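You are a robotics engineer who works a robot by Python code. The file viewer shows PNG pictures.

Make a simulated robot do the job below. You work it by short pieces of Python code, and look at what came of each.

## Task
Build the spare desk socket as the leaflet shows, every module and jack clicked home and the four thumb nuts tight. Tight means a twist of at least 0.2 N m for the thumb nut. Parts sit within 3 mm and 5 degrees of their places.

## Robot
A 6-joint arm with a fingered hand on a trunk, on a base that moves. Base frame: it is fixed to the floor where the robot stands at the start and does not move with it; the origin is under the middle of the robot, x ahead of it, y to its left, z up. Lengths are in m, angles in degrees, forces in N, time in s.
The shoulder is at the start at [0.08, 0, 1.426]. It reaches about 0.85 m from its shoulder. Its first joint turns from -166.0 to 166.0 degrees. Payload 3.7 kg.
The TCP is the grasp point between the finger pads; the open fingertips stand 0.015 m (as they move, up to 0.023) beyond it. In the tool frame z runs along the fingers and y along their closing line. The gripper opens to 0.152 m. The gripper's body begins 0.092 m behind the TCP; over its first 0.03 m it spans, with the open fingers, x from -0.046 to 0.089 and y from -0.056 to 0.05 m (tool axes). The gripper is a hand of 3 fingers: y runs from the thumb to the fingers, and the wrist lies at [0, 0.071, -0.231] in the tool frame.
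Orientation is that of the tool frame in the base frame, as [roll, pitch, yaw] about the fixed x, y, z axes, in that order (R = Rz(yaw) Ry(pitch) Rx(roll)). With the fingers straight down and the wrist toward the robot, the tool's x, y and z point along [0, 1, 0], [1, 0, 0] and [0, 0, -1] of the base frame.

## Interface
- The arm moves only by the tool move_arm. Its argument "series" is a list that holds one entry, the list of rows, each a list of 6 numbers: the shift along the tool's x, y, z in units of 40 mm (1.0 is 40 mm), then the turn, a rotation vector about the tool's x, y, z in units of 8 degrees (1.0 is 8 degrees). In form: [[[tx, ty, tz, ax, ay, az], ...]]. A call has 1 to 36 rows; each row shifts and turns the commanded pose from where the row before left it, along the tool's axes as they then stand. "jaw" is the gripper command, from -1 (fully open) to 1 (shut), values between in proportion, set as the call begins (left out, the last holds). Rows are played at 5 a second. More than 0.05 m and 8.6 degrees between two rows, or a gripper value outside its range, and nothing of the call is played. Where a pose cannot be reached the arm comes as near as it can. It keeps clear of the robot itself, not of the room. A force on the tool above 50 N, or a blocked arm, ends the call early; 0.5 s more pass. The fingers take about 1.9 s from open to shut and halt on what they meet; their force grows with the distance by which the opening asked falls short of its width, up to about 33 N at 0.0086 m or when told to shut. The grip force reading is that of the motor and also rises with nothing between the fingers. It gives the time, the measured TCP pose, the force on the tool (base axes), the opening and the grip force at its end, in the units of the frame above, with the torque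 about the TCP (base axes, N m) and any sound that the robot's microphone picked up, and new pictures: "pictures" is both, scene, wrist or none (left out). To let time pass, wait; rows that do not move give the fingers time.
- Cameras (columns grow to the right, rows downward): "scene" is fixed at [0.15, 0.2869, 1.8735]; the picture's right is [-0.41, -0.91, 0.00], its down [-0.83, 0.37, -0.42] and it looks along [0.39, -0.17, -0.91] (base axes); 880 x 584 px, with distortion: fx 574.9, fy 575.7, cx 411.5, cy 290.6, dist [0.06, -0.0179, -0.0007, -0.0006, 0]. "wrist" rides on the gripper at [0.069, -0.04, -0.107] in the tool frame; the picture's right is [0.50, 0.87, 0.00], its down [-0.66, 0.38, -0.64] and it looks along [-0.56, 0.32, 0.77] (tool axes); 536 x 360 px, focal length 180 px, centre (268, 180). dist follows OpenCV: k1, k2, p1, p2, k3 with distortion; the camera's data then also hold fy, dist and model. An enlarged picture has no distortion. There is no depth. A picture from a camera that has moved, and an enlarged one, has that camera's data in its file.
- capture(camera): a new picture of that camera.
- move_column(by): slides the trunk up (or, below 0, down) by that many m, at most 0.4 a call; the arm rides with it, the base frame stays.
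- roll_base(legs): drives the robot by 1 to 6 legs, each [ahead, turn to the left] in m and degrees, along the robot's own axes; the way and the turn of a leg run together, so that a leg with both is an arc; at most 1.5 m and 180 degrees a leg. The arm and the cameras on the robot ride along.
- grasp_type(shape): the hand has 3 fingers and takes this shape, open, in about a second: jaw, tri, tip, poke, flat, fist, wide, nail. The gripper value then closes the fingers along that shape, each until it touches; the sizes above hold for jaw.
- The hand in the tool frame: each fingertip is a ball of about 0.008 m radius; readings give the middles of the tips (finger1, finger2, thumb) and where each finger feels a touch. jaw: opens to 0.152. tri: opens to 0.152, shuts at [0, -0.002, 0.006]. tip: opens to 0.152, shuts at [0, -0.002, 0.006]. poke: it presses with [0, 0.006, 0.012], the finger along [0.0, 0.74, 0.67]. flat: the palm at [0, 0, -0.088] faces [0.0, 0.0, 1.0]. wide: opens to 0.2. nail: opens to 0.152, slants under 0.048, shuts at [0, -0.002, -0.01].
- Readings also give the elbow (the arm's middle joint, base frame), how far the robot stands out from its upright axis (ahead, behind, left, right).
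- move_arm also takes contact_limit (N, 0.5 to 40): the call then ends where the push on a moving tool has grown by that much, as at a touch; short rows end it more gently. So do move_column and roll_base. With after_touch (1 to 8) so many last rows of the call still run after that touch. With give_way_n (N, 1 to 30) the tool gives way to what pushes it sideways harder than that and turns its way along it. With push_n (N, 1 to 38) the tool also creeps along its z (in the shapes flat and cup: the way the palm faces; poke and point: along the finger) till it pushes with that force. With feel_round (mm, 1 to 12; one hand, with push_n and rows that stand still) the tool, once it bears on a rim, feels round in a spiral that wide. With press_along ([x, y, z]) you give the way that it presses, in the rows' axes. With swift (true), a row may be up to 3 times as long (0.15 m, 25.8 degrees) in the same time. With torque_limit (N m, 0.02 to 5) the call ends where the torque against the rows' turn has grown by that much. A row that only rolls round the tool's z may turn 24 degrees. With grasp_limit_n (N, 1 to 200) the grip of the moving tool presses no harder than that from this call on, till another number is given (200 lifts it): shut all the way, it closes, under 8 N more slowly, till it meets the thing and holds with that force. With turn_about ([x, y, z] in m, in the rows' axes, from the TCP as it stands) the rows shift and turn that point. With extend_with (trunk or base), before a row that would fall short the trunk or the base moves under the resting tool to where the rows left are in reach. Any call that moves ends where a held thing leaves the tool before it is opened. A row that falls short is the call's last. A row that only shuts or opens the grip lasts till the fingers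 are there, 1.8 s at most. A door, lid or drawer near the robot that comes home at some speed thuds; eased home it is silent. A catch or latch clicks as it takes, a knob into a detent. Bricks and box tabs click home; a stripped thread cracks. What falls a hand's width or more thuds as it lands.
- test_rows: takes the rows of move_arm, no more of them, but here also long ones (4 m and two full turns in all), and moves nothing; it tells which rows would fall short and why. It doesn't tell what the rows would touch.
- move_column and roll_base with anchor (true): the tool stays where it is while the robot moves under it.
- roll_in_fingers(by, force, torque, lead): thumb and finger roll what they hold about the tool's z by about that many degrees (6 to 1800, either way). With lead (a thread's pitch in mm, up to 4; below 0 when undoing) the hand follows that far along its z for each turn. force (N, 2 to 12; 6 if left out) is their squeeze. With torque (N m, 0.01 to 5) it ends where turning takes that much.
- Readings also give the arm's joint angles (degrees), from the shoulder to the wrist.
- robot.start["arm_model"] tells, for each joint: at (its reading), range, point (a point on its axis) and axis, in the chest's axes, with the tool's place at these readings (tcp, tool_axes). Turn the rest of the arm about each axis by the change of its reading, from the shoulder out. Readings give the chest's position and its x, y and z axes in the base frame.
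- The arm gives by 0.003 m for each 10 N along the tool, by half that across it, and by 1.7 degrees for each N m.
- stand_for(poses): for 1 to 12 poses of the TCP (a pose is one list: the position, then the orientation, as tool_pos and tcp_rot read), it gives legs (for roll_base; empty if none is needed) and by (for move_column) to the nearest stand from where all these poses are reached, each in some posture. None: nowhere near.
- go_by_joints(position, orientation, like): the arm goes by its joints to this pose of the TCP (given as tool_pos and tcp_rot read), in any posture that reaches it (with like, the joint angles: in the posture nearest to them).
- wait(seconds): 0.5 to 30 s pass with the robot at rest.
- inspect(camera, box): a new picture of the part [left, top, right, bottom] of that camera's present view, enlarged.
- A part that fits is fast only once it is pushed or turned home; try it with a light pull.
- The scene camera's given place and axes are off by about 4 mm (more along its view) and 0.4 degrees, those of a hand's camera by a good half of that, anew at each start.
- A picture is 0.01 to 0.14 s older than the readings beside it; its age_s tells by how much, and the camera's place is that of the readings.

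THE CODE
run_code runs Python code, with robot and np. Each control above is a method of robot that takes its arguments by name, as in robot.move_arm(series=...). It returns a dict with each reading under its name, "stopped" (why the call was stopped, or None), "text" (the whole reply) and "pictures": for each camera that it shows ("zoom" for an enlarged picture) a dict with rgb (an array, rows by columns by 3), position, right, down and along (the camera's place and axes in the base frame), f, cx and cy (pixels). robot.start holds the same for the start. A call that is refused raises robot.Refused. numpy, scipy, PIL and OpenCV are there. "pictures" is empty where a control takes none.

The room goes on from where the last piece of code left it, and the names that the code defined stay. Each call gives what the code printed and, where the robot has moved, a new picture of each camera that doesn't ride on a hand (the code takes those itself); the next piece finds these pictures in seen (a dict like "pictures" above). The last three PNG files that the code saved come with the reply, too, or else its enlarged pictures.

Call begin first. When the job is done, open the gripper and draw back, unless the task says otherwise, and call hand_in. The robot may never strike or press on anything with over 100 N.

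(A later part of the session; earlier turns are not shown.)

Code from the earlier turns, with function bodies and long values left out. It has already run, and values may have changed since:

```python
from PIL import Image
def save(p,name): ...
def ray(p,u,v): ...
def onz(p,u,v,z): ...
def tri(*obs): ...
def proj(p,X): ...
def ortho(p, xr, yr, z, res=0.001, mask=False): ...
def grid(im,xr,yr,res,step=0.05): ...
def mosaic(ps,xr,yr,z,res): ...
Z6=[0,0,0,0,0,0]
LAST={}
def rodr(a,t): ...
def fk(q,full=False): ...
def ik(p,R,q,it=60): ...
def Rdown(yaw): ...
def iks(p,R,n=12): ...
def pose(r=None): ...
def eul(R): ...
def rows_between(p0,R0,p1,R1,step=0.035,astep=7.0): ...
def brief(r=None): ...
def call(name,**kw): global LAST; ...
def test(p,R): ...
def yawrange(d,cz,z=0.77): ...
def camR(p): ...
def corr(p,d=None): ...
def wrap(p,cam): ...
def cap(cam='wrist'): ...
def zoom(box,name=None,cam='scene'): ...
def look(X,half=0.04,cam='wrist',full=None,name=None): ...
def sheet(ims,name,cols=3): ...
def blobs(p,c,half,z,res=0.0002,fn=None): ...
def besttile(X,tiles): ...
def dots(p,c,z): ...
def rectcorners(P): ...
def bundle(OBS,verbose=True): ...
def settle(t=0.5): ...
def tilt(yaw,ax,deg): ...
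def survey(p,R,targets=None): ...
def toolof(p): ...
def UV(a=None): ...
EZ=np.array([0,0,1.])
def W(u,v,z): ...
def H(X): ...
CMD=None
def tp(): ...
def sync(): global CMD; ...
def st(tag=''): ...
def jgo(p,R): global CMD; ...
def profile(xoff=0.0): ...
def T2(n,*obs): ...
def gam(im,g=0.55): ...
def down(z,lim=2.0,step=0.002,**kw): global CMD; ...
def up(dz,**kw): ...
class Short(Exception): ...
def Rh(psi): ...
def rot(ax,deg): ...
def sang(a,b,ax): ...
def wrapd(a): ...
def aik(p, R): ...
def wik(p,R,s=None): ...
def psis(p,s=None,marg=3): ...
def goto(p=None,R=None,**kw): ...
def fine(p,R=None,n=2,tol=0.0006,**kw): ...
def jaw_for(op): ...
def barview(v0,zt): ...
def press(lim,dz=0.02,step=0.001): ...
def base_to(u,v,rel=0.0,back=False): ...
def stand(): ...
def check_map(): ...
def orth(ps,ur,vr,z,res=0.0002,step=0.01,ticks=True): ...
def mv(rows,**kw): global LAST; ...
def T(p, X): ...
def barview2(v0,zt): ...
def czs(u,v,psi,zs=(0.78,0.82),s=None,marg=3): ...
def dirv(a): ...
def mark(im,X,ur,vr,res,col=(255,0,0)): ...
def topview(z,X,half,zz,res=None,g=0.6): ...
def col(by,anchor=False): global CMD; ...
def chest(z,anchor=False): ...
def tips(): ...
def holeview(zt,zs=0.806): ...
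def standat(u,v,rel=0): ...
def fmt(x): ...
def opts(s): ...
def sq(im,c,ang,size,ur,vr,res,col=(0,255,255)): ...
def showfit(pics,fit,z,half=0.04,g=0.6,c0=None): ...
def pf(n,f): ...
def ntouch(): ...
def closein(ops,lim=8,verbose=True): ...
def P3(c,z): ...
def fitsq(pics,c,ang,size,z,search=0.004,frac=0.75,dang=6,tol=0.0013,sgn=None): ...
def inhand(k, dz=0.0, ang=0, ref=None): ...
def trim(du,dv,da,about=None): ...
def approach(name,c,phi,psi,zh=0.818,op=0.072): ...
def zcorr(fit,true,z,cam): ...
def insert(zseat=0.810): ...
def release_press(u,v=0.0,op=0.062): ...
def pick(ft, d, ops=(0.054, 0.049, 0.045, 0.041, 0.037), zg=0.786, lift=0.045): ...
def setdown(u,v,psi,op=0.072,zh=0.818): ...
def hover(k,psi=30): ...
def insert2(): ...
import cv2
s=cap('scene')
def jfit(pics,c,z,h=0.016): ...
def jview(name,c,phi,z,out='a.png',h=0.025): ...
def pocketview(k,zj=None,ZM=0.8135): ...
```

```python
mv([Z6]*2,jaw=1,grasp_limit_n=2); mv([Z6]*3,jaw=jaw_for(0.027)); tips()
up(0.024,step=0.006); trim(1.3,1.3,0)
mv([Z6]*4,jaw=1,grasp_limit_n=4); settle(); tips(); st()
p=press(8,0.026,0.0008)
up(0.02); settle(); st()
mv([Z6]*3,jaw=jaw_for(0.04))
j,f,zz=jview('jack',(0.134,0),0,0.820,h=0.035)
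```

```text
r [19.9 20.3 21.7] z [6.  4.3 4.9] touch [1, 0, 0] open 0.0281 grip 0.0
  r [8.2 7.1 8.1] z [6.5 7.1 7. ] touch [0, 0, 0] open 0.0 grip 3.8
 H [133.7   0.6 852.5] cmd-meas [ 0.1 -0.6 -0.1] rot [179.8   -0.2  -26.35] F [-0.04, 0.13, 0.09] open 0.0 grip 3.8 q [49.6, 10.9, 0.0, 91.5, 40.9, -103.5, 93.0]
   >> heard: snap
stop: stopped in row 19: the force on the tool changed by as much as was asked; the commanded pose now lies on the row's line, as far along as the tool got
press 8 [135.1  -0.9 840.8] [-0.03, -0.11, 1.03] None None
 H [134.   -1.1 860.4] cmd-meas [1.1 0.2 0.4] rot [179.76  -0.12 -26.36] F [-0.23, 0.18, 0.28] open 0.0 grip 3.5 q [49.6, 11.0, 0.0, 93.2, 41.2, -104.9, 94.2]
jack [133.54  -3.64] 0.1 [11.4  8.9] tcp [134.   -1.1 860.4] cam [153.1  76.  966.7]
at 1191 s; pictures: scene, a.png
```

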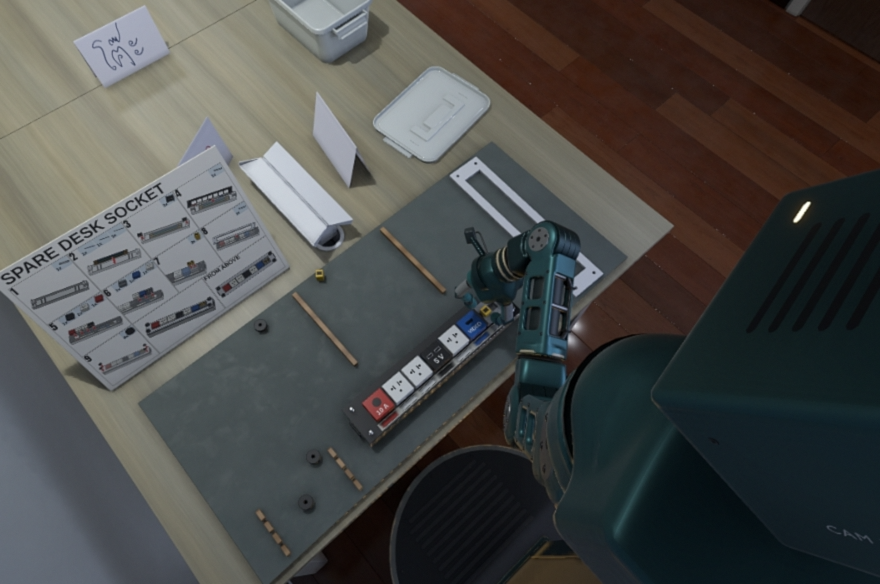

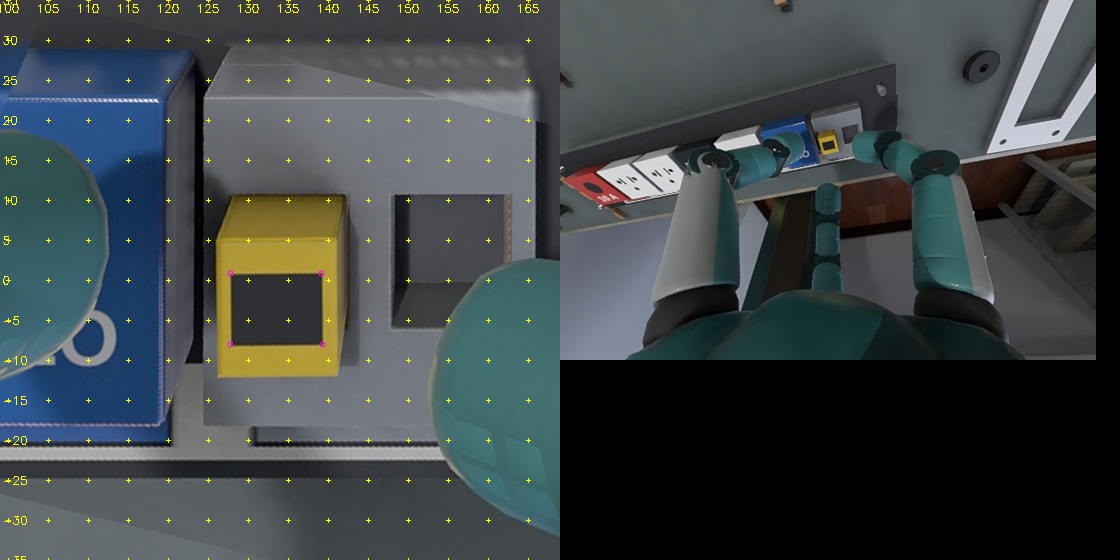

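```python
mv([Z6]*4,jaw=1,grasp_limit_n=4); goto(CMD[0]-[0,0,0.012],step=0.004)
p=press(15,0.014,0.0006)
up(0.02); settle(); st()
mv([Z6]*3,jaw=jaw_for(0.05))
j,f,zz=jview('jack',(0.140,0),0,0.8135,h=0.03)
```

```text
stop: stopped in row 24: the force on the tool changed by as much as was asked; the commanded pose now lies on the row's line, as far along as the tool got
press 15 [134.1   0.4 841.6] [1.28, -0.41, 2.9] None None
 H [135.1   0.7 860.8] cmd-meas [-0.9 -0.3  0.8] rot [179.86  -0.11 -26.38] F [0.0, -0.13, -0.26] open 0.0 grip 4.2 q [49.7, 11.2, 0.0, 92.9, 41.2, -104.9, 94.1]
jack [132.8   -5.72] 0.1 [12.   9.3] tcp [135.1   0.8 860.7] cam [154.4  77.8 967. ]
at 1204 s; pictures: scene, a.png
```

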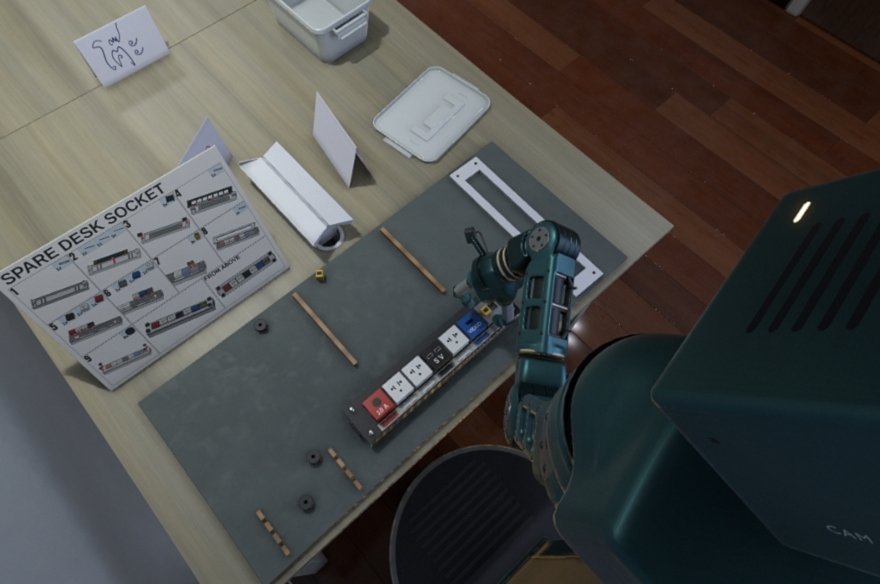

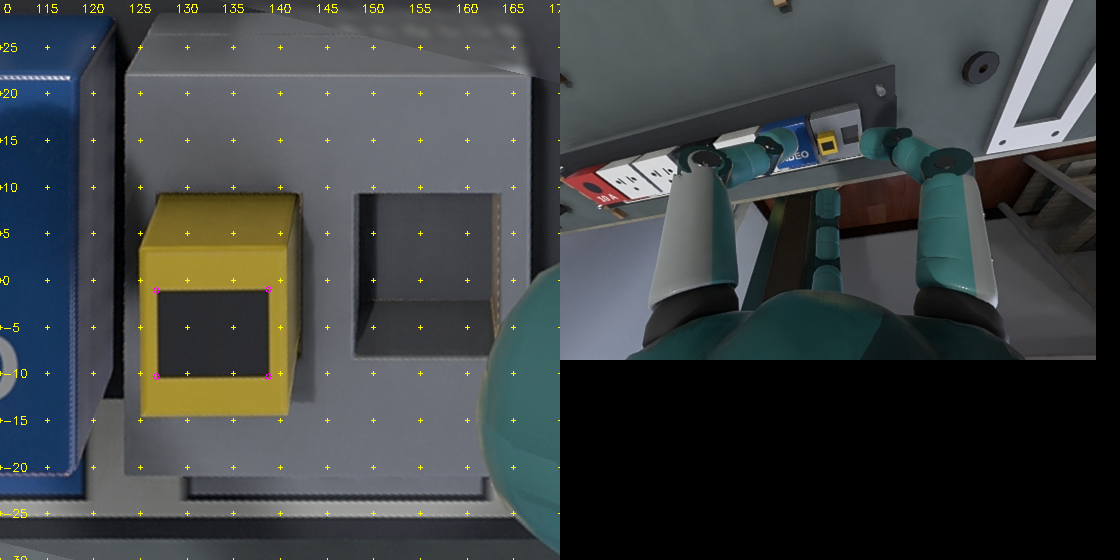

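```python
goto(np.r_[CMD[0][:2],0.89],step=0.015,jaw=jaw_for(0.036))
goto(W(-0.02,0.14,0.89),Rh(53),step=0.025,astep=5)
chest(1.245,True); settle(); sync()
goto(W(-0.056,0.304,0.88),Rh(53),step=0.02)
goto(W(-0.056,0.304,0.825),step=0.006,contact_limit=2); settle(); st()
j,f,zz=jview('B',(-0.0537,0.3025),143,0.7825)
look(W(-0.02,0.33,0.8),0.09,cam='scene',name='b.png');
```

```text
chest [0.0766, 0.0756, 1.2449]
 H [-56.2 304.3 824.6] cmd-meas [ 0.2 -0.3  0.4] rot [179.83  -0.01 -19.55] F [-0.25, 0.07, -0.12] open 0.0358 grip 0.0 q [9.2, 50.8, 0.0, 46.7, 35.6, -79.1, 115.9]
B [-53.42 301.01] 143.1 [11.   8.7] tcp [-56.2 304.3 824.6] cam [-46.2 383.2 930.8]
at 1216 s; pictures: scene, a.png, b.png
```

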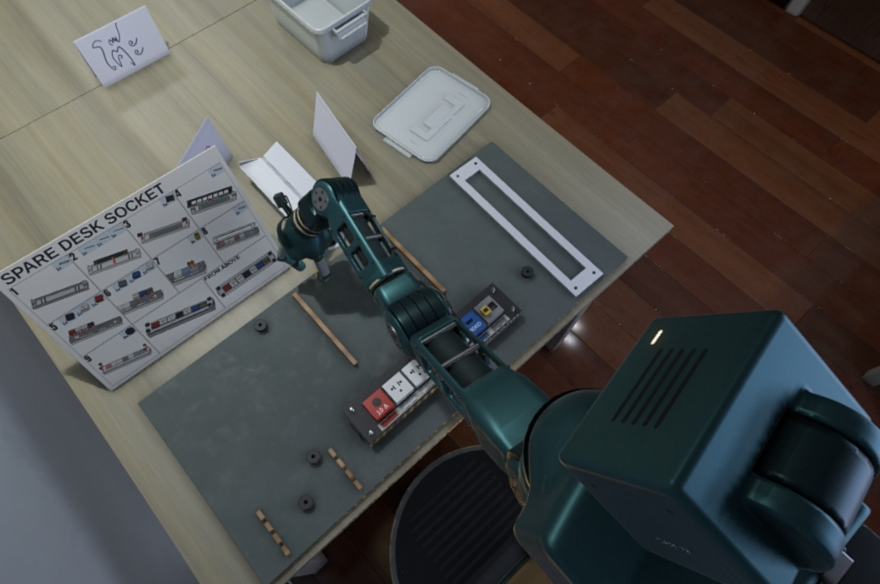

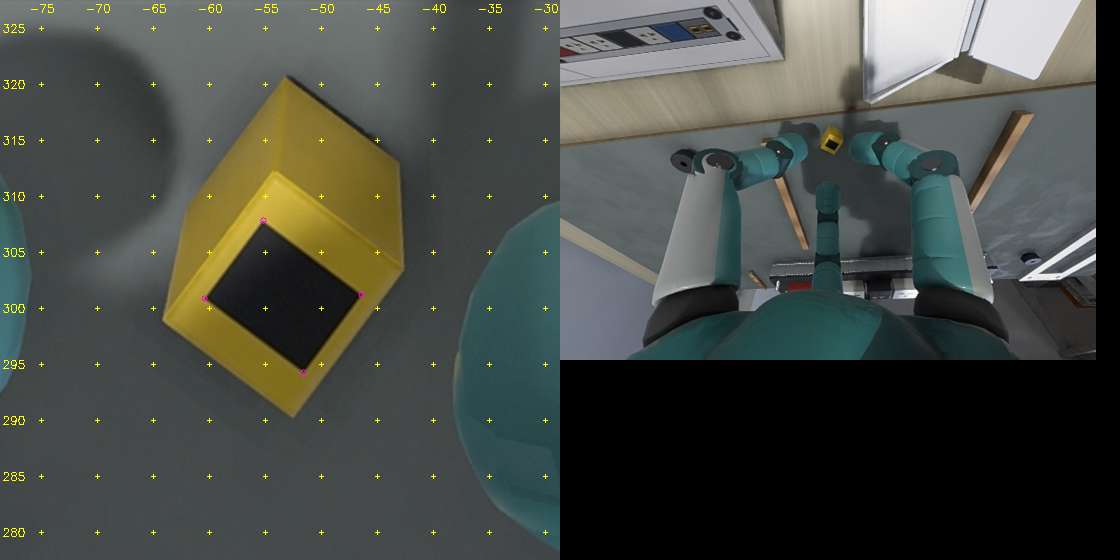

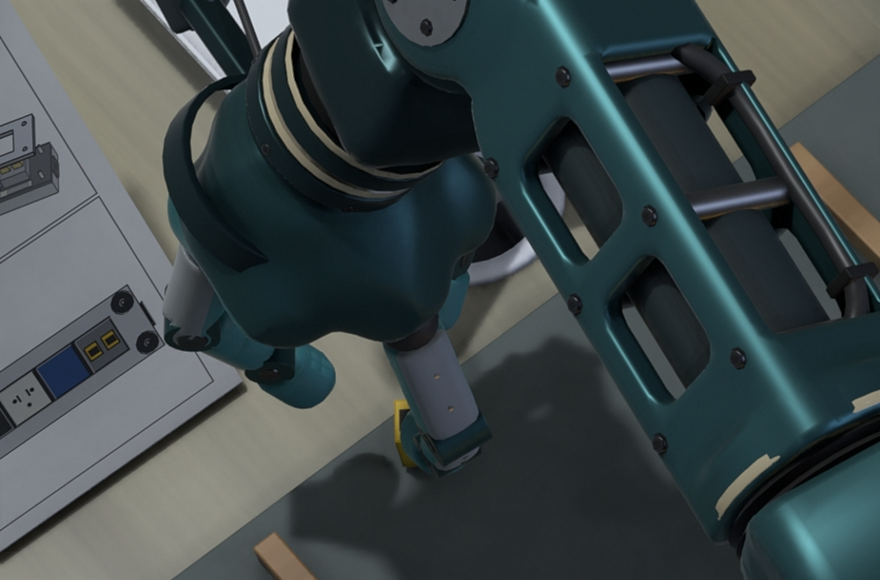

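```python
X,e=tri((f,309,101),(s,317,247)); print(H(X),e)
X,e=tri((f,477,79),(s,352,221)); print(H(X),e)
# finger1 joints from the wrist picture (they lie in the finger's radial plane)
p,R=tp()
for px in [(325,143),(372,163),(385,305)]:
    o,d=ray(f,*px); n=np.cross(dirv(23),EZ); t=((p-o)@n+0.008*np.sign((o-p)@n))/(d@n); X=o+t*d
    print(px,'r',round((X-p)@dirv(23),4),'dz',round(X[2]-p[2],4))
```

```text
[-0.02436095  0.34383953  0.80692351] [0.0002, 0.0002]
[0.07252787 0.3447499  0.80913938] [0.0015, 0.0015]
(325, 143) r 0.0429 dz 0.0117
(372, 163) r 0.0565 dz 0.0419
(385, 305) r 0.0389 dz 0.0918
at 1216 s; pictures: none, as the robot has not moved
```

```python
def jcentre(j,off,d,z):
    p,R=tp(); dd=P3(j[0],0)+dirv(j[1])*off-np.r_[p[:2],0]
    goto(CMD[0]+dd,Rh(j[1]+d))
    r=goto(np.r_[CMD[0][:2],z],step=0.003,contact_limit=1.5); settle(); st(); assert not r['stopped']
jcentre(j,0.004,-90,0.795)
j,f,zz=jview('B',j[0],143,0.7825,'b.png')
jcentre(j,0.004,-90,0.7825)
j,f,zz=jview('B',j[0],143,0.7825,'b.png')
p,R=tp(); print('rel',((P3(j[0],0)-p)@dirv(j[1])).round(4),((P3(j[0],0)-p)@dirv(j[1]+90)).round(4))
closein((0.027,0.023,0.019,0.015,0.011,0.007,0.003),lim=6)
j,f,zz=jview('B',j[0],143,0.7825)
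```

```text
H [-55.6 303.1 793.9] cmd-meas [-0.8  0.   1.1] rot [179.89  -0.12 -19.56] F [-0.06, -0.33, -0.02] open 0.0358 grip 0.0 q [9.2, 51.0, 0.0, 39.7, 36.5, -73.6, 111.8]
B [-52.95 301.46] 143.0 [11.   8.6] tcp [-55.6 303.1 793.9] cam [-45.6 381.8 900.3]
 H [-56.8 304.9 781.6] cmd-meas [-0.1 -1.   0.9] rot [179.93   0.07 -19.51] F [0.27, -0.3, 0.37] open 0.0358 grip 0.0 q [9.2, 52.2, 0.0, 34.4, 37.3, -70.3, 109.3]
B [-53.63 301.69] 143.3 [11.   8.7] tcp [-56.8 304.9 781.6] cam [-46.6 383.8 887.8]
rel -0.0045 0.0006
0.027  r [21.9 22.4 21.3] z [5.6 6.5 5.6] touch [0, 0, 0] open 0.0281 grip 0.2
0.023  r [20.8 20.4 20.1] z [6.9 7.3 5.7] touch [0, 0, 0] open 0.0236 grip 0.1
0.019  r [18.7 18.  17.9] z [6.3 5.9 6.7] touch [1, 1, 0] open 0.0191 grip 0.1
0.015  r [16.6 16.1 12. ] z [4.6 4.4 4.1] touch [1, 1, 1] open 0.0191 grip 6.5
  r [16.1 16.1 12. ] z [5.4 4.4 4.1] touch [1, 1, 1] open 0.0183 grip 6.4
B [-54.9 302.2] 143.6 [11.2  8.9] tcp [-56.8 304.9 781.6] cam [-46.6 383.8 887.8]
at 1229 s; pictures: scene, b.png, a.png
```

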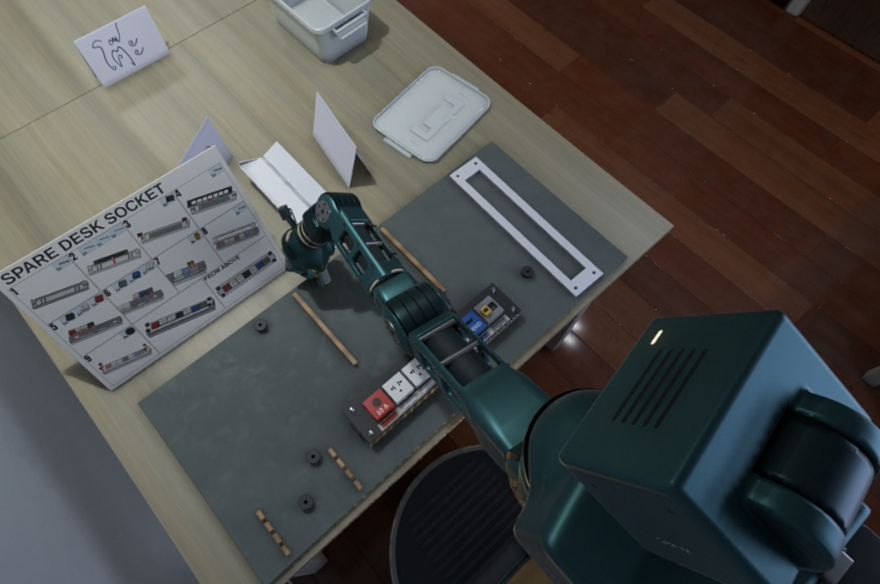

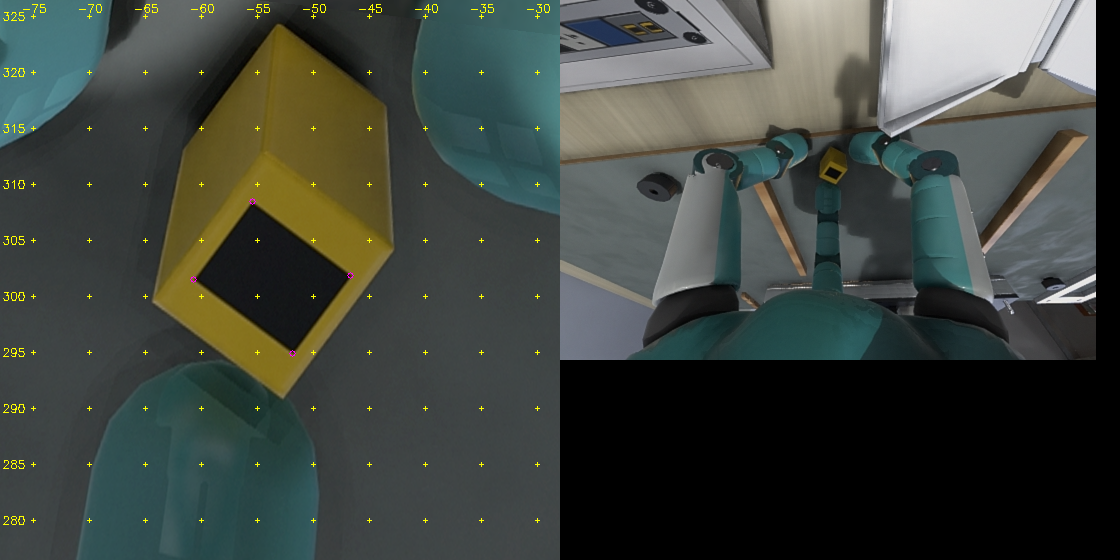

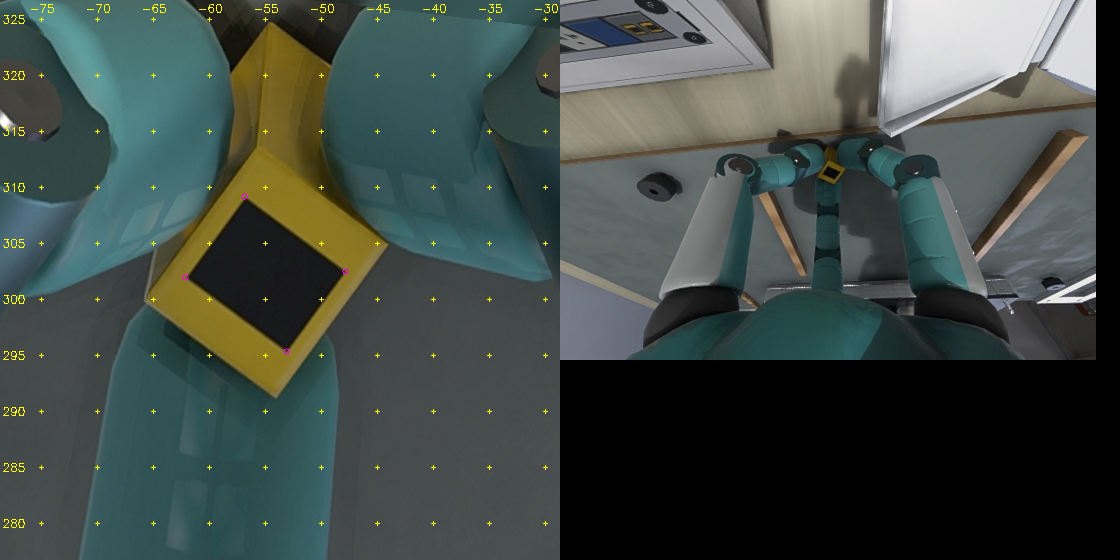

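```python
sync(); up(0.04,step=0.006); tips()
goto(W(-0.04,0.2,0.83),Rh(55),step=0.015); 
chest(1.36,True); settle(); sync(); tips()
goto(W(-0.02,0.115,0.80),Rh(90),step=0.015,astep=4); settle(); p,R=st(); tips()
j,f,zz=jview('B',H(p)[:2]+[0.003,0],180,p[2]+0.001,'b.png')
goto(np.r_[CMD[0][:2],0.787],step=0.004)
r=down(0.775,1.2,0.0008); st()
mv([Z6]*2,jaw=1,grasp_limit_n=2); mv([Z6]*3,jaw=jaw_for(0.036)); tips()
goto(np.r_[CMD[0][:2],0.802],step=0.006)
goto(None,Rh(30),astep=6); settle(); p,R=st()
j,f,zz=jview('B',H(p)[:2]+[0.003,0],0,0.7825)
```

```text
r [16.1 15.8 12. ] z [5.4 6.  4.1] touch [1, 1, 1] open 0.018 grip 5.9
chest [0.0731, 0.0748, 1.3587]
  r [16.  15.8 12. ] z [5.2 6.  4.1] touch [1, 1, 1] open 0.0182 grip 6.1
 H [-20.4 116.3 798.8] cmd-meas [ 0.4 -1.3  1.2] rot [-179.8     0.24   17.28] F [-0.19, -0.08, 0.08] open 0.0186 grip 6.0 q [19.5, 21.8, 0.0, 70.3, 38.8, -104.5, 75.9]
  r [15.9 15.8 12. ] z [6.3 6.  3.2] touch [1, 1, 1] open 0.0186 grip 6.0
B [-17.16 115.43] 181.2 [10.9  8.7] tcp [-20.4 116.3 798.8] cam [-58.9 185.9 905. ]
stop: stopped in row 8: the force on the tool changed by as much as was asked; the commanded pose now lies on the row's line, as far along as the tool got
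 H [-19.7 115.2 781.4] cmd-meas [0. 0. 0.] rot [-179.83    0.13   17.15] F [0.46, -0.18, 0.5] open 0.0183 grip 5.8 q [19.5, 22.3, 0.0, 65.6, 38.2, -101.2, 73.2]
  r [26.1 27.1 26.2] z [6.4 5.8 5.6] touch [0, 0, 0] open 0.0363 grip 0.1
 H [-20.2 115.8 803.6] cmd-meas [ 0.5 -0.6 -1.6] rot [-179.7     0.15  -42.44] F [-0.08, 0.22, 0.12] open 0.0363 grip 0.0 q [17.6, 9.2, 0.0, 89.7, 30.5, -72.3, 129.1]
B [-17.36 113.93] 0.1 [11.2  8.7] tcp [-20.2 115.8 803.6] cam [ 20.4 184.  909.9]
at 1250 s; pictures: scene, b.png, a.png
```

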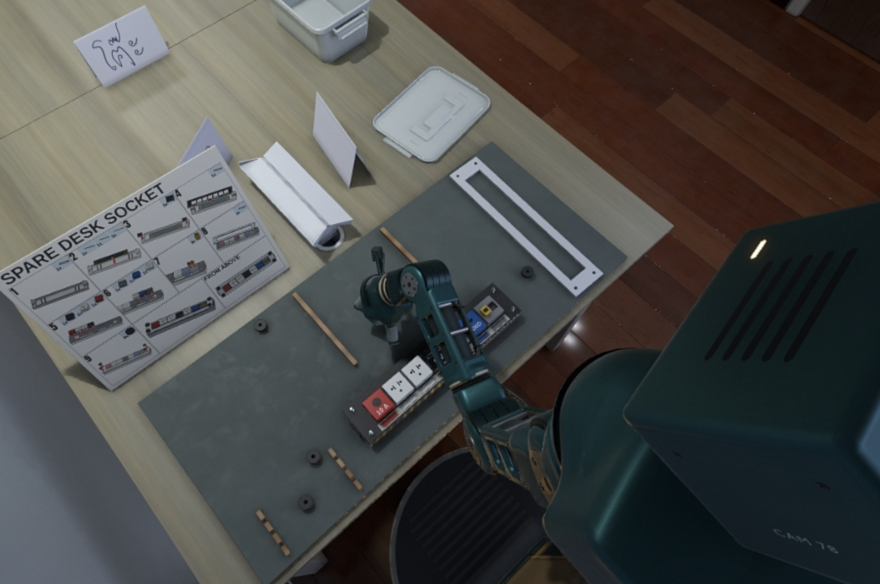

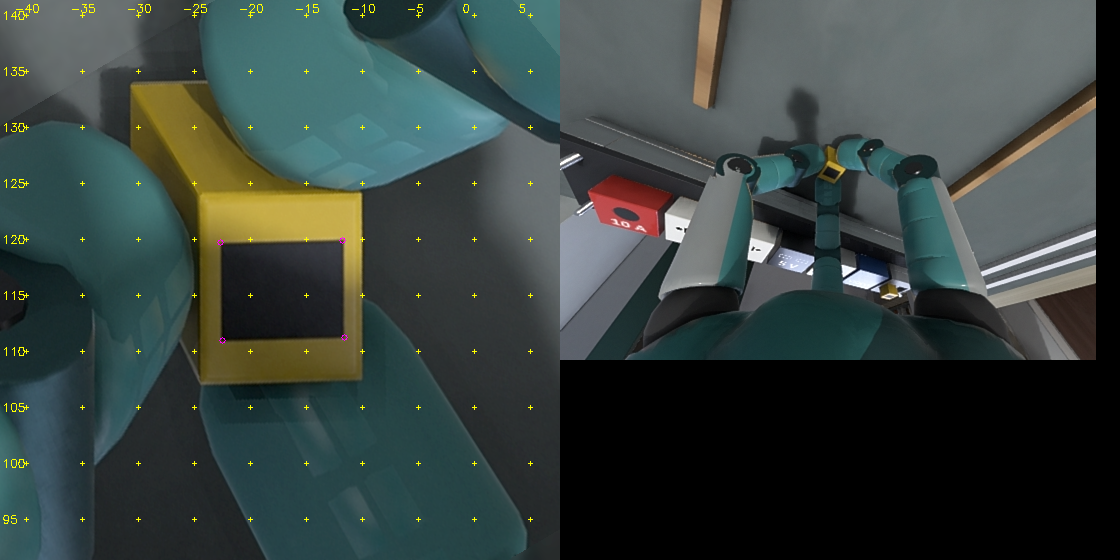

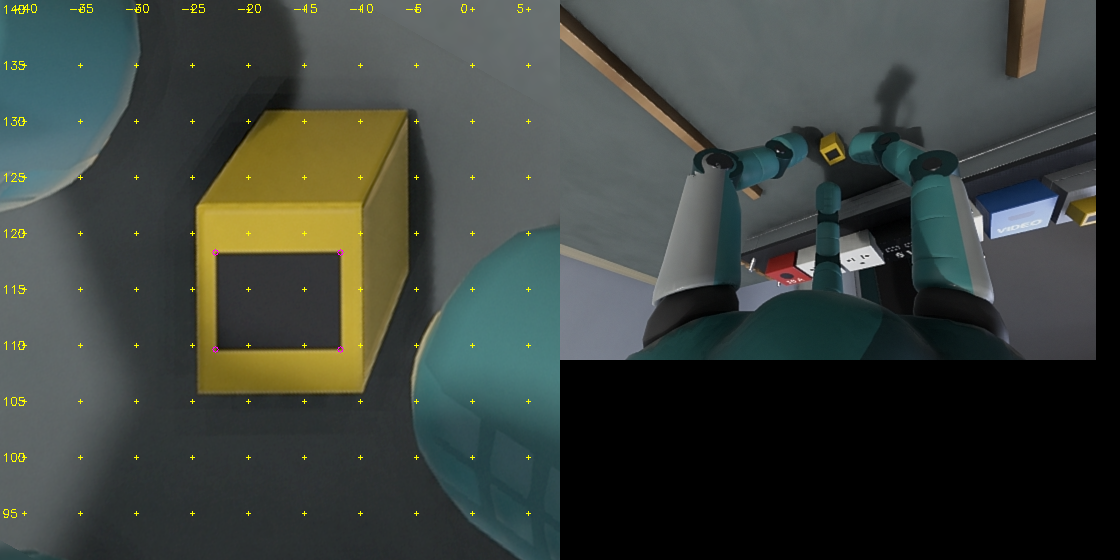

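```python
jcentre(j,0.0045,30,0.792)
j,f,zz=jview('B',j[0],0,0.7825,'b.png')
jcentre(j,0.0045,30,0.784)
j,f,zz=jview('B',j[0],0,0.7825,'b.png')
p,R=tp(); print('rel',((P3(j[0],0)-p)@dirv(j[1])).round(4),((P3(j[0],0)-p)@dirv(j[1]+90)).round(4))
closein((0.027,0.023,0.019,0.015,0.011,0.007,0.003),lim=6)
j,f,zz=jview('B',j[0],0,0.7825,'c.png')
sync(); up(0.04,step=0.006); tips()
goto(np.r_[CMD[0][:2],0.865],step=0.012)
chest(1.39,True); settle(); sync()
goto(W(0.159,-0.0005,0.865),Rh(30),step=0.02); tips()
goto(W(0.159,-0.0005,0.846),step=0.004,contact_limit=1.5); settle(); p,R=st()
j,f,z2=pocketview(1,p[2]-0.001)
```

```text
H [-13.2 114.  792.5] cmd-meas [ 0.8 -0.7 -0.5] rot [-179.87    0.13  -42.38] F [-0.15, 0.15, -0.13] open 0.0363 grip 0.1 q [18.7, 9.1, 0.0, 87.5, 31.4, -70.9, 126.8]
B [-17.06 114.77] 0.0 [11.1  8.7] tcp [-13.2 114.  792.5] cam [ 27.2 182.5 898.7]
 H [-12.5 114.9 785.3] cmd-meas [ 0.7 -0.8 -1.3] rot [-179.79    0.06  -42.39] F [0.43, 0.0, -0.07] open 0.0363 grip 0.1 q [18.9, 9.5, 0.0, 85.5, 31.7, -69.6, 125.8]
B [-17.75 114.2 ] 0.0 [11.2  8.7] tcp [-12.5 114.9 785.3] cam [ 27.8 183.2 891.7]
rel -0.0053 -0.0007
0.027  r [21.1 22.6 21.9] z [6.5 6.1 5.6] touch [0, 0, 0] open 0.0268 grip 0.1
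0.023  r [12.7 16.9 17.4] z [2.9 6.  5.3] touch [0, 1, 1] open 0.0226 grip 1.9
0.019  r [14.  16.8 16.1] z [4.6 6.4 5.8] touch [0, 1, 1] open 0.0194 grip 2.5
0.015  r [11.8 16.  15.8] z [3.3 5.3 6.8] touch [1, 1, 1] open 0.0188 grip 6.0
  r [11.8 16.  15.8] z [3.3 5.3 6.8] touch [1, 1, 1] open 0.0188 grip 5.8
B [-16.55 114.05] 0.0 [11.1  8.7] tcp [-12.5 114.9 785.3] cam [ 27.8 183.2 891.7]
  r [11.8 16.2 16.3] z [3.3 5.9 4.8] touch [1, 1, 1] open 0.0183 grip 5.9
chest [0.0755, 0.0762, 1.3895]
  r [11.8 16.  16.3] z [2.6 5.4 4.8] touch [1, 1, 1] open 0.019 grip 6.3
 H [158.8  -1.  844.6] cmd-meas [0.2 0.5 1.4] rot [179.83  -0.04 -42.5 ] F [-0.24, -0.1, 0.02] open 0.019 grip 6.1 q [52.2, 10.8, 0.0, 90.1, 39.7, -93.9, 102.2]
jack [155.57  -0.58] 0.0 [10.9  8.5] tcp [158.8  -1.  844.6] cam [198.7  67.8 950.8]
at 1271 s; pictures: scene, c.png, b.png, a.png
```

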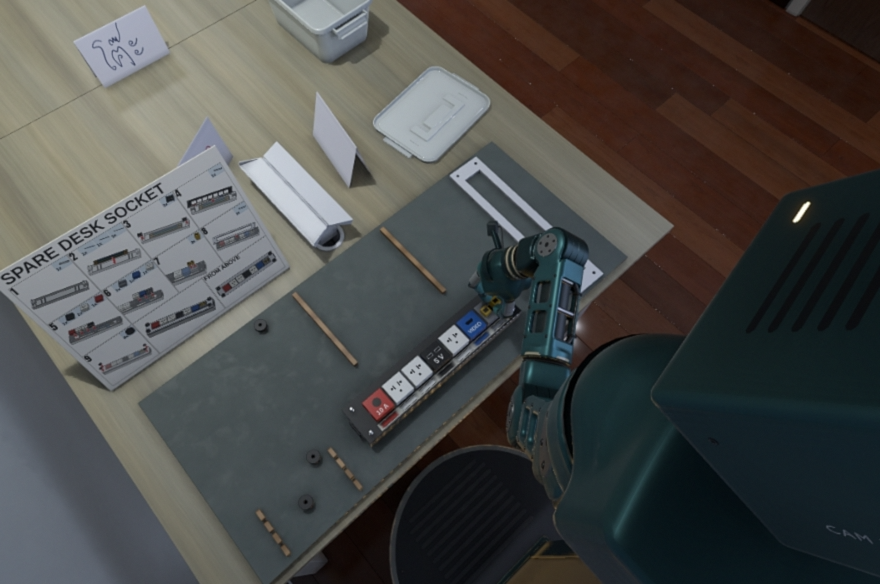

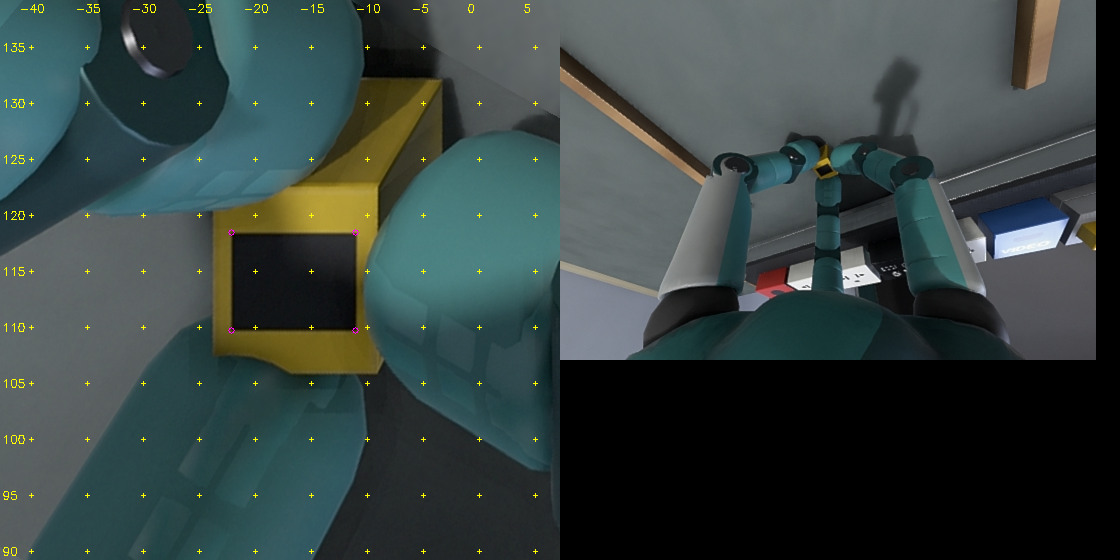

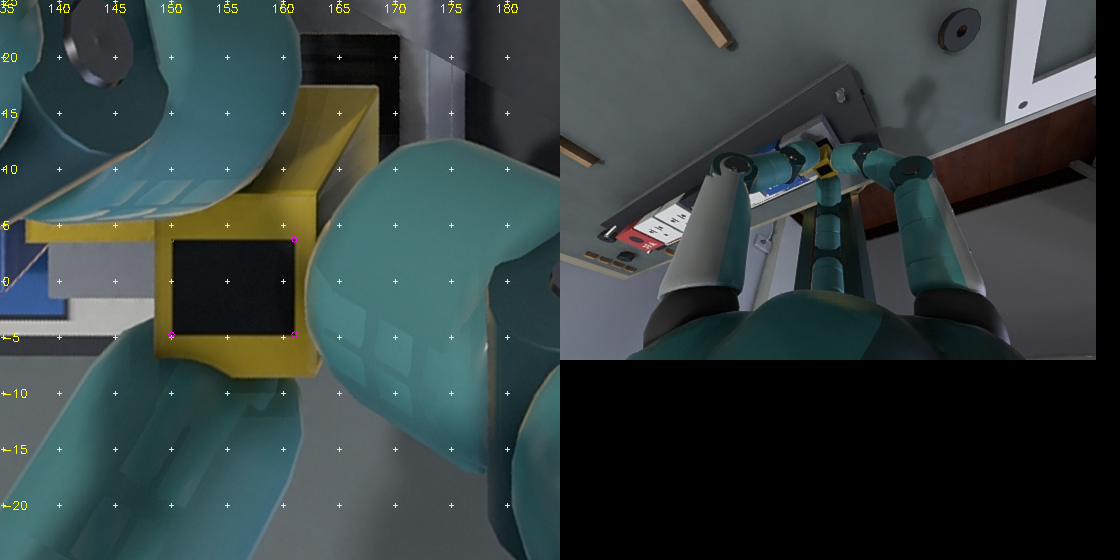

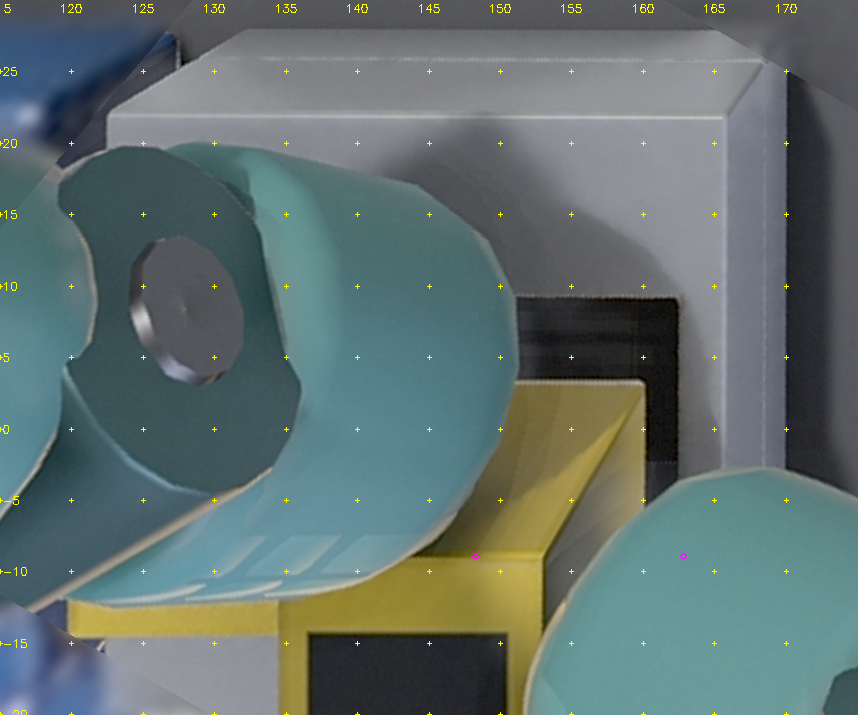

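```python
trim(-0.4,1.4,0)
r=goto(CMD[0]-[0,0,0.0065],step=0.0015,contact_limit=1.2); settle(); p,R=st(); print(r['stopped'])
j,f,z2=pocketview(1,p[2]-0.002)
```

```text
H [158.9  -0.5 839.2] cmd-meas [-0.3  1.4  0.3] rot [179.85  -0.06 -42.41] F [-0.26, 0.05, 0.33] open 0.0188 grip 6.3 q [52.0, 10.8, 0.0, 88.8, 39.6, -92.8, 101.5]
None
jack [155.48  -0.33] 0.1 [11.   8.7] tcp [158.9  -0.5 839.2] cam [198.8  68.3 945.5]
at 1274 s; pictures: scene, b.png, a.png
```

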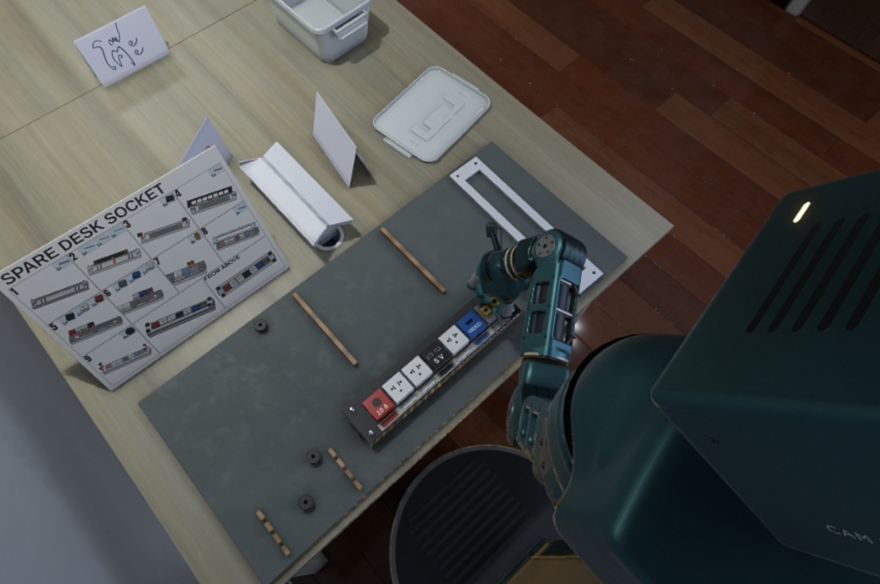

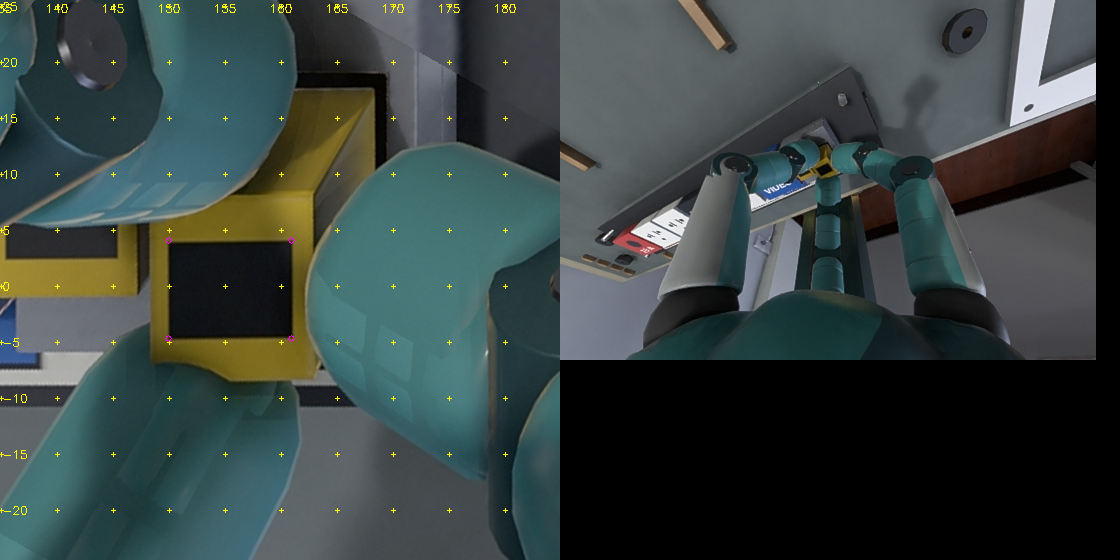

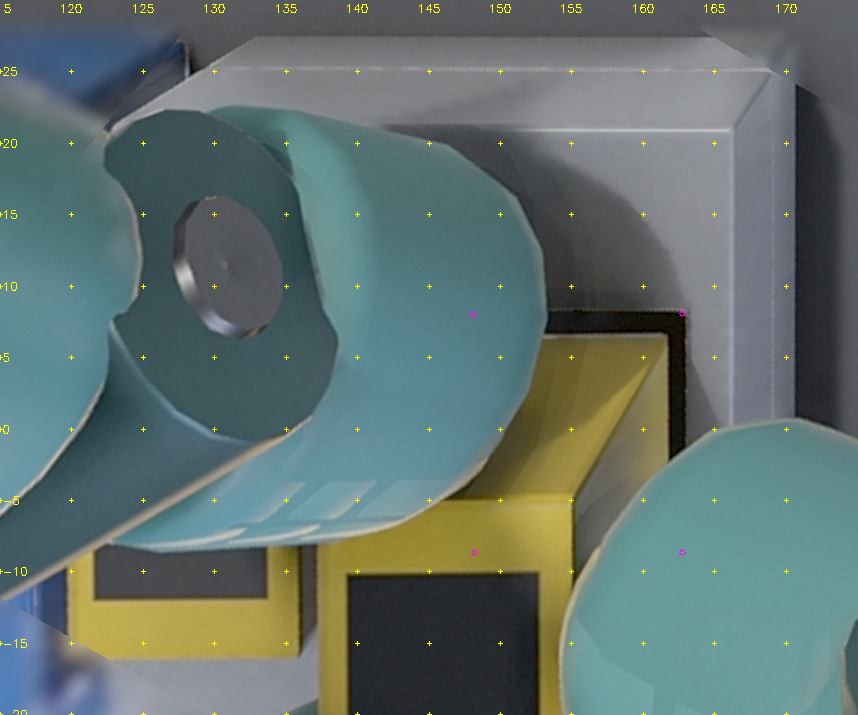

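```python
r=down(0.8275,1.5,0.0006); settle(); p,R=st(); tips(); print(LAST.get('mean force'))
j,f,z2=pocketview(1,p[2]-0.002)
```

```text
stop: stopped in row 17: the force on the tool changed by as much as was asked; the commanded pose now lies on the row's line, as far along as the tool got
 H [158.3   0.1 828. ] cmd-meas [0.  0.1 0. ] rot [179.95  -0.07 -42.53] F [0.74, -0.28, 0.04] open 0.0193 grip 6.2 q [52.1, 10.6, 0.0, 86.8, 39.6, -91.2, 100.1]
  r [11.5 17.1 15.4] z [3.7 5.4 5. ] touch [1, 1, 1] open 0.0193 grip 6.2
[0.74, -0.28, 0.04]
jack [154.72   0.03] -0.1 [11.   8.5] tcp [158.3   0.1 828. ] cam [198.3  68.6 934.3]
at 1279 s; pictures: scene, b.png, a.png
```

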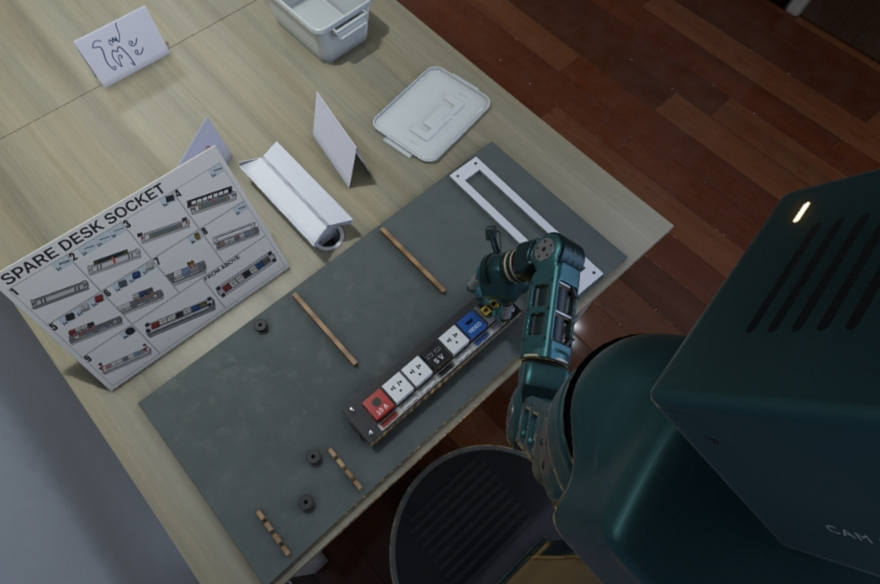

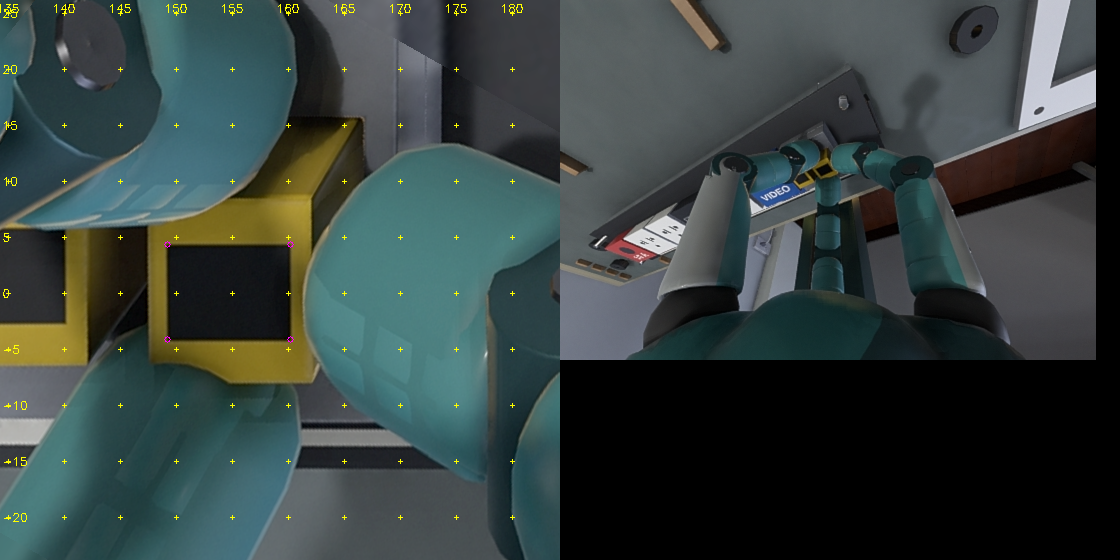

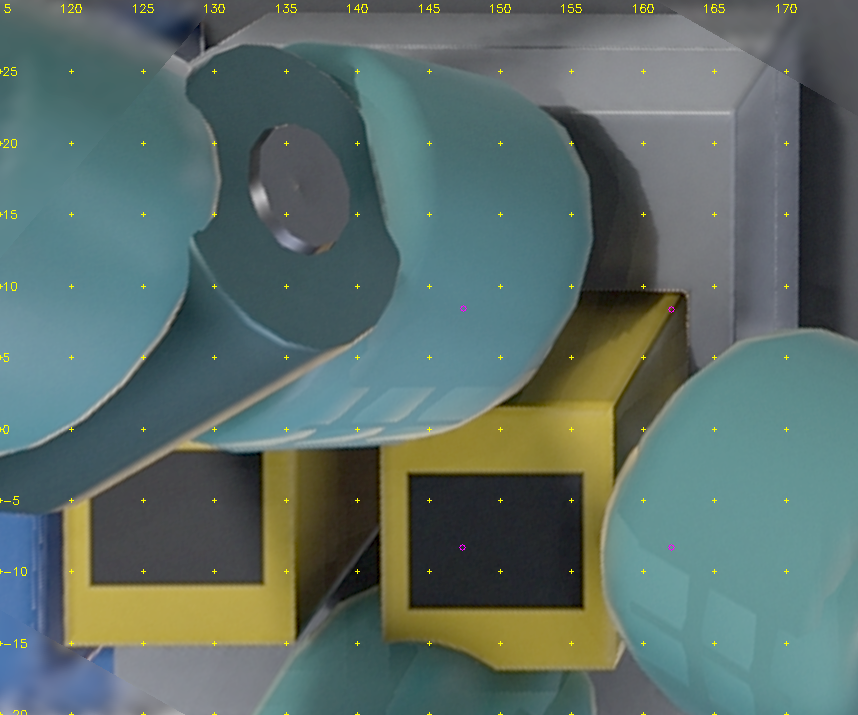

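```python
mv([Z6]*2,jaw=1,grasp_limit_n=2); mv([Z6]*3,jaw=jaw_for(0.027)); tips()
up(0.024,step=0.006); trim(-3.3,0.2,0)
mv([Z6]*4,jaw=1,grasp_limit_n=4); settle(); tips(); st()
p=press(8,0.02,0.0007)
up(0.004); p=press(15,0.012,0.0006)
up(0.02); settle(); st()
mv([Z6]*3,jaw=jaw_for(0.06))
j,f,zz=jview('jack',(0.145,0),0,0.8245,h=0.03)
```

```text
r [18.1 21.  19.5] z [5.5 4.6 5.1] touch [0, 0, 1] open 0.0268 grip 0.1
  r [8.1 8.5 7.3] z [6.7 6.6 7.2] touch [0, 0, 0] open 0.0 grip 3.9
 H [155.4  -1.7 853.3] cmd-meas [-0.4  2.1 -1.4] rot [179.98   0.01 -42.42] F [-0.03, -0.04, -0.16] open 0.0 grip 3.9 q [51.7, 10.4, 0.0, 92.4, 39.7, -95.1, 103.8]
   >> heard: snap
stop: stopped in row 24: the force on the tool changed by as much as was asked; the commanded pose now lies on the row's line, as far along as the tool got
press 8 [156.6   0.6 841. ] [-0.24, -0.21, 1.03] None None
   >> heard: pop
stop: stopped in row 18: the force on the tool changed by as much as was asked; the commanded pose now lies on the row's line, as far along as the tool got
press 15 [156.7   0.7 840.7] [0.55, -0.14, 2.87] None None
 H [155.2   0.6 860.4] cmd-meas [1.5 0.2 0.3] rot [179.89   0.02 -42.44] F [-0.23, 0.04, 0.01] open 0.0 grip 4.0 q [51.6, 10.7, 0.0, 93.7, 39.8, -96.2, 104.9]
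at 1299 s; pictures: scene, a.png
```

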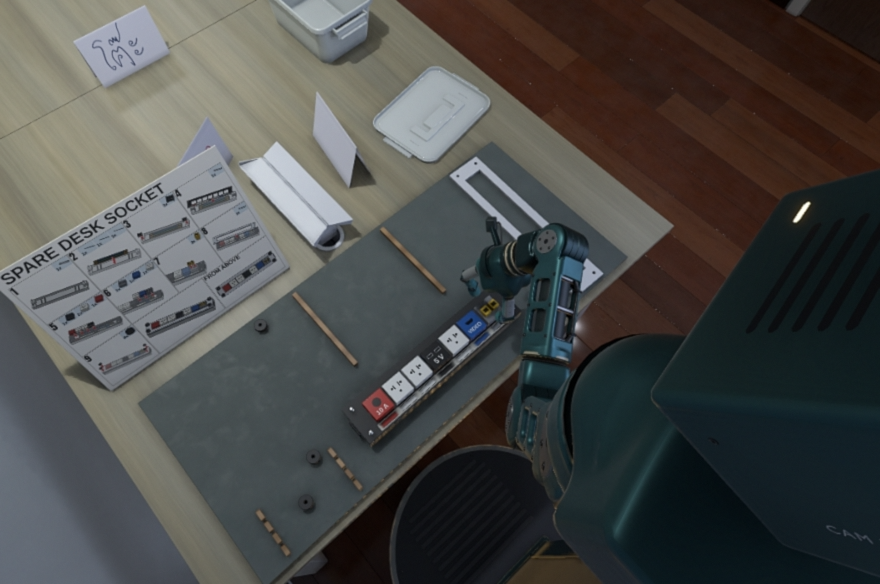

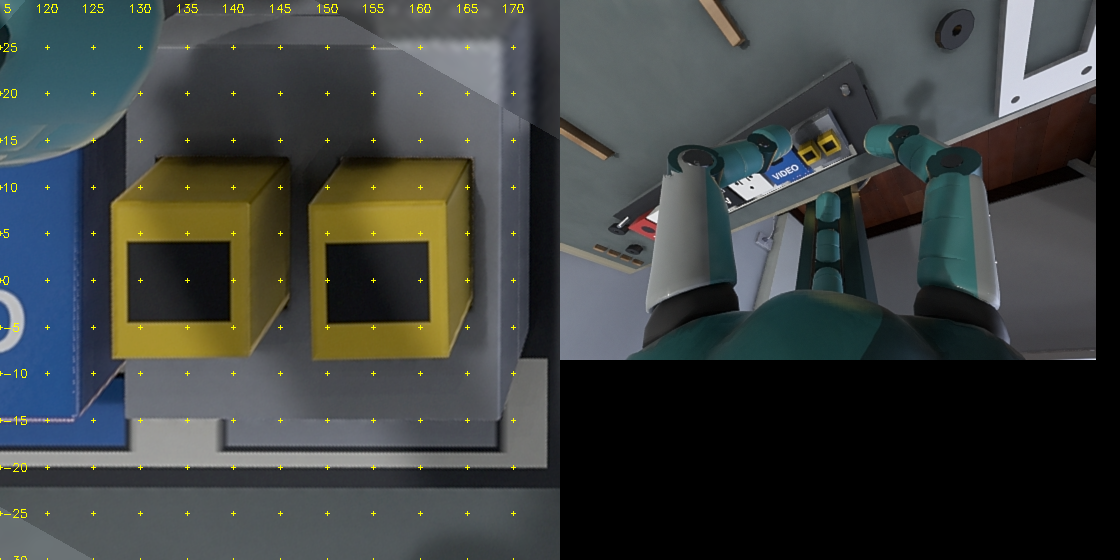

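```python
ims=[]
for u in (-0.16,-0.05,0.06,0.17):
    z_=look(W(u,-0.005,0.80),0.05,cam='scene'); ims.append(cv2.resize(gam(z_['rgb'],0.7),None,fx=0.85,fy=0.85))
sheet(ims,'a.png',2)
```

```text
at 1299 s; pictures: a.png
```

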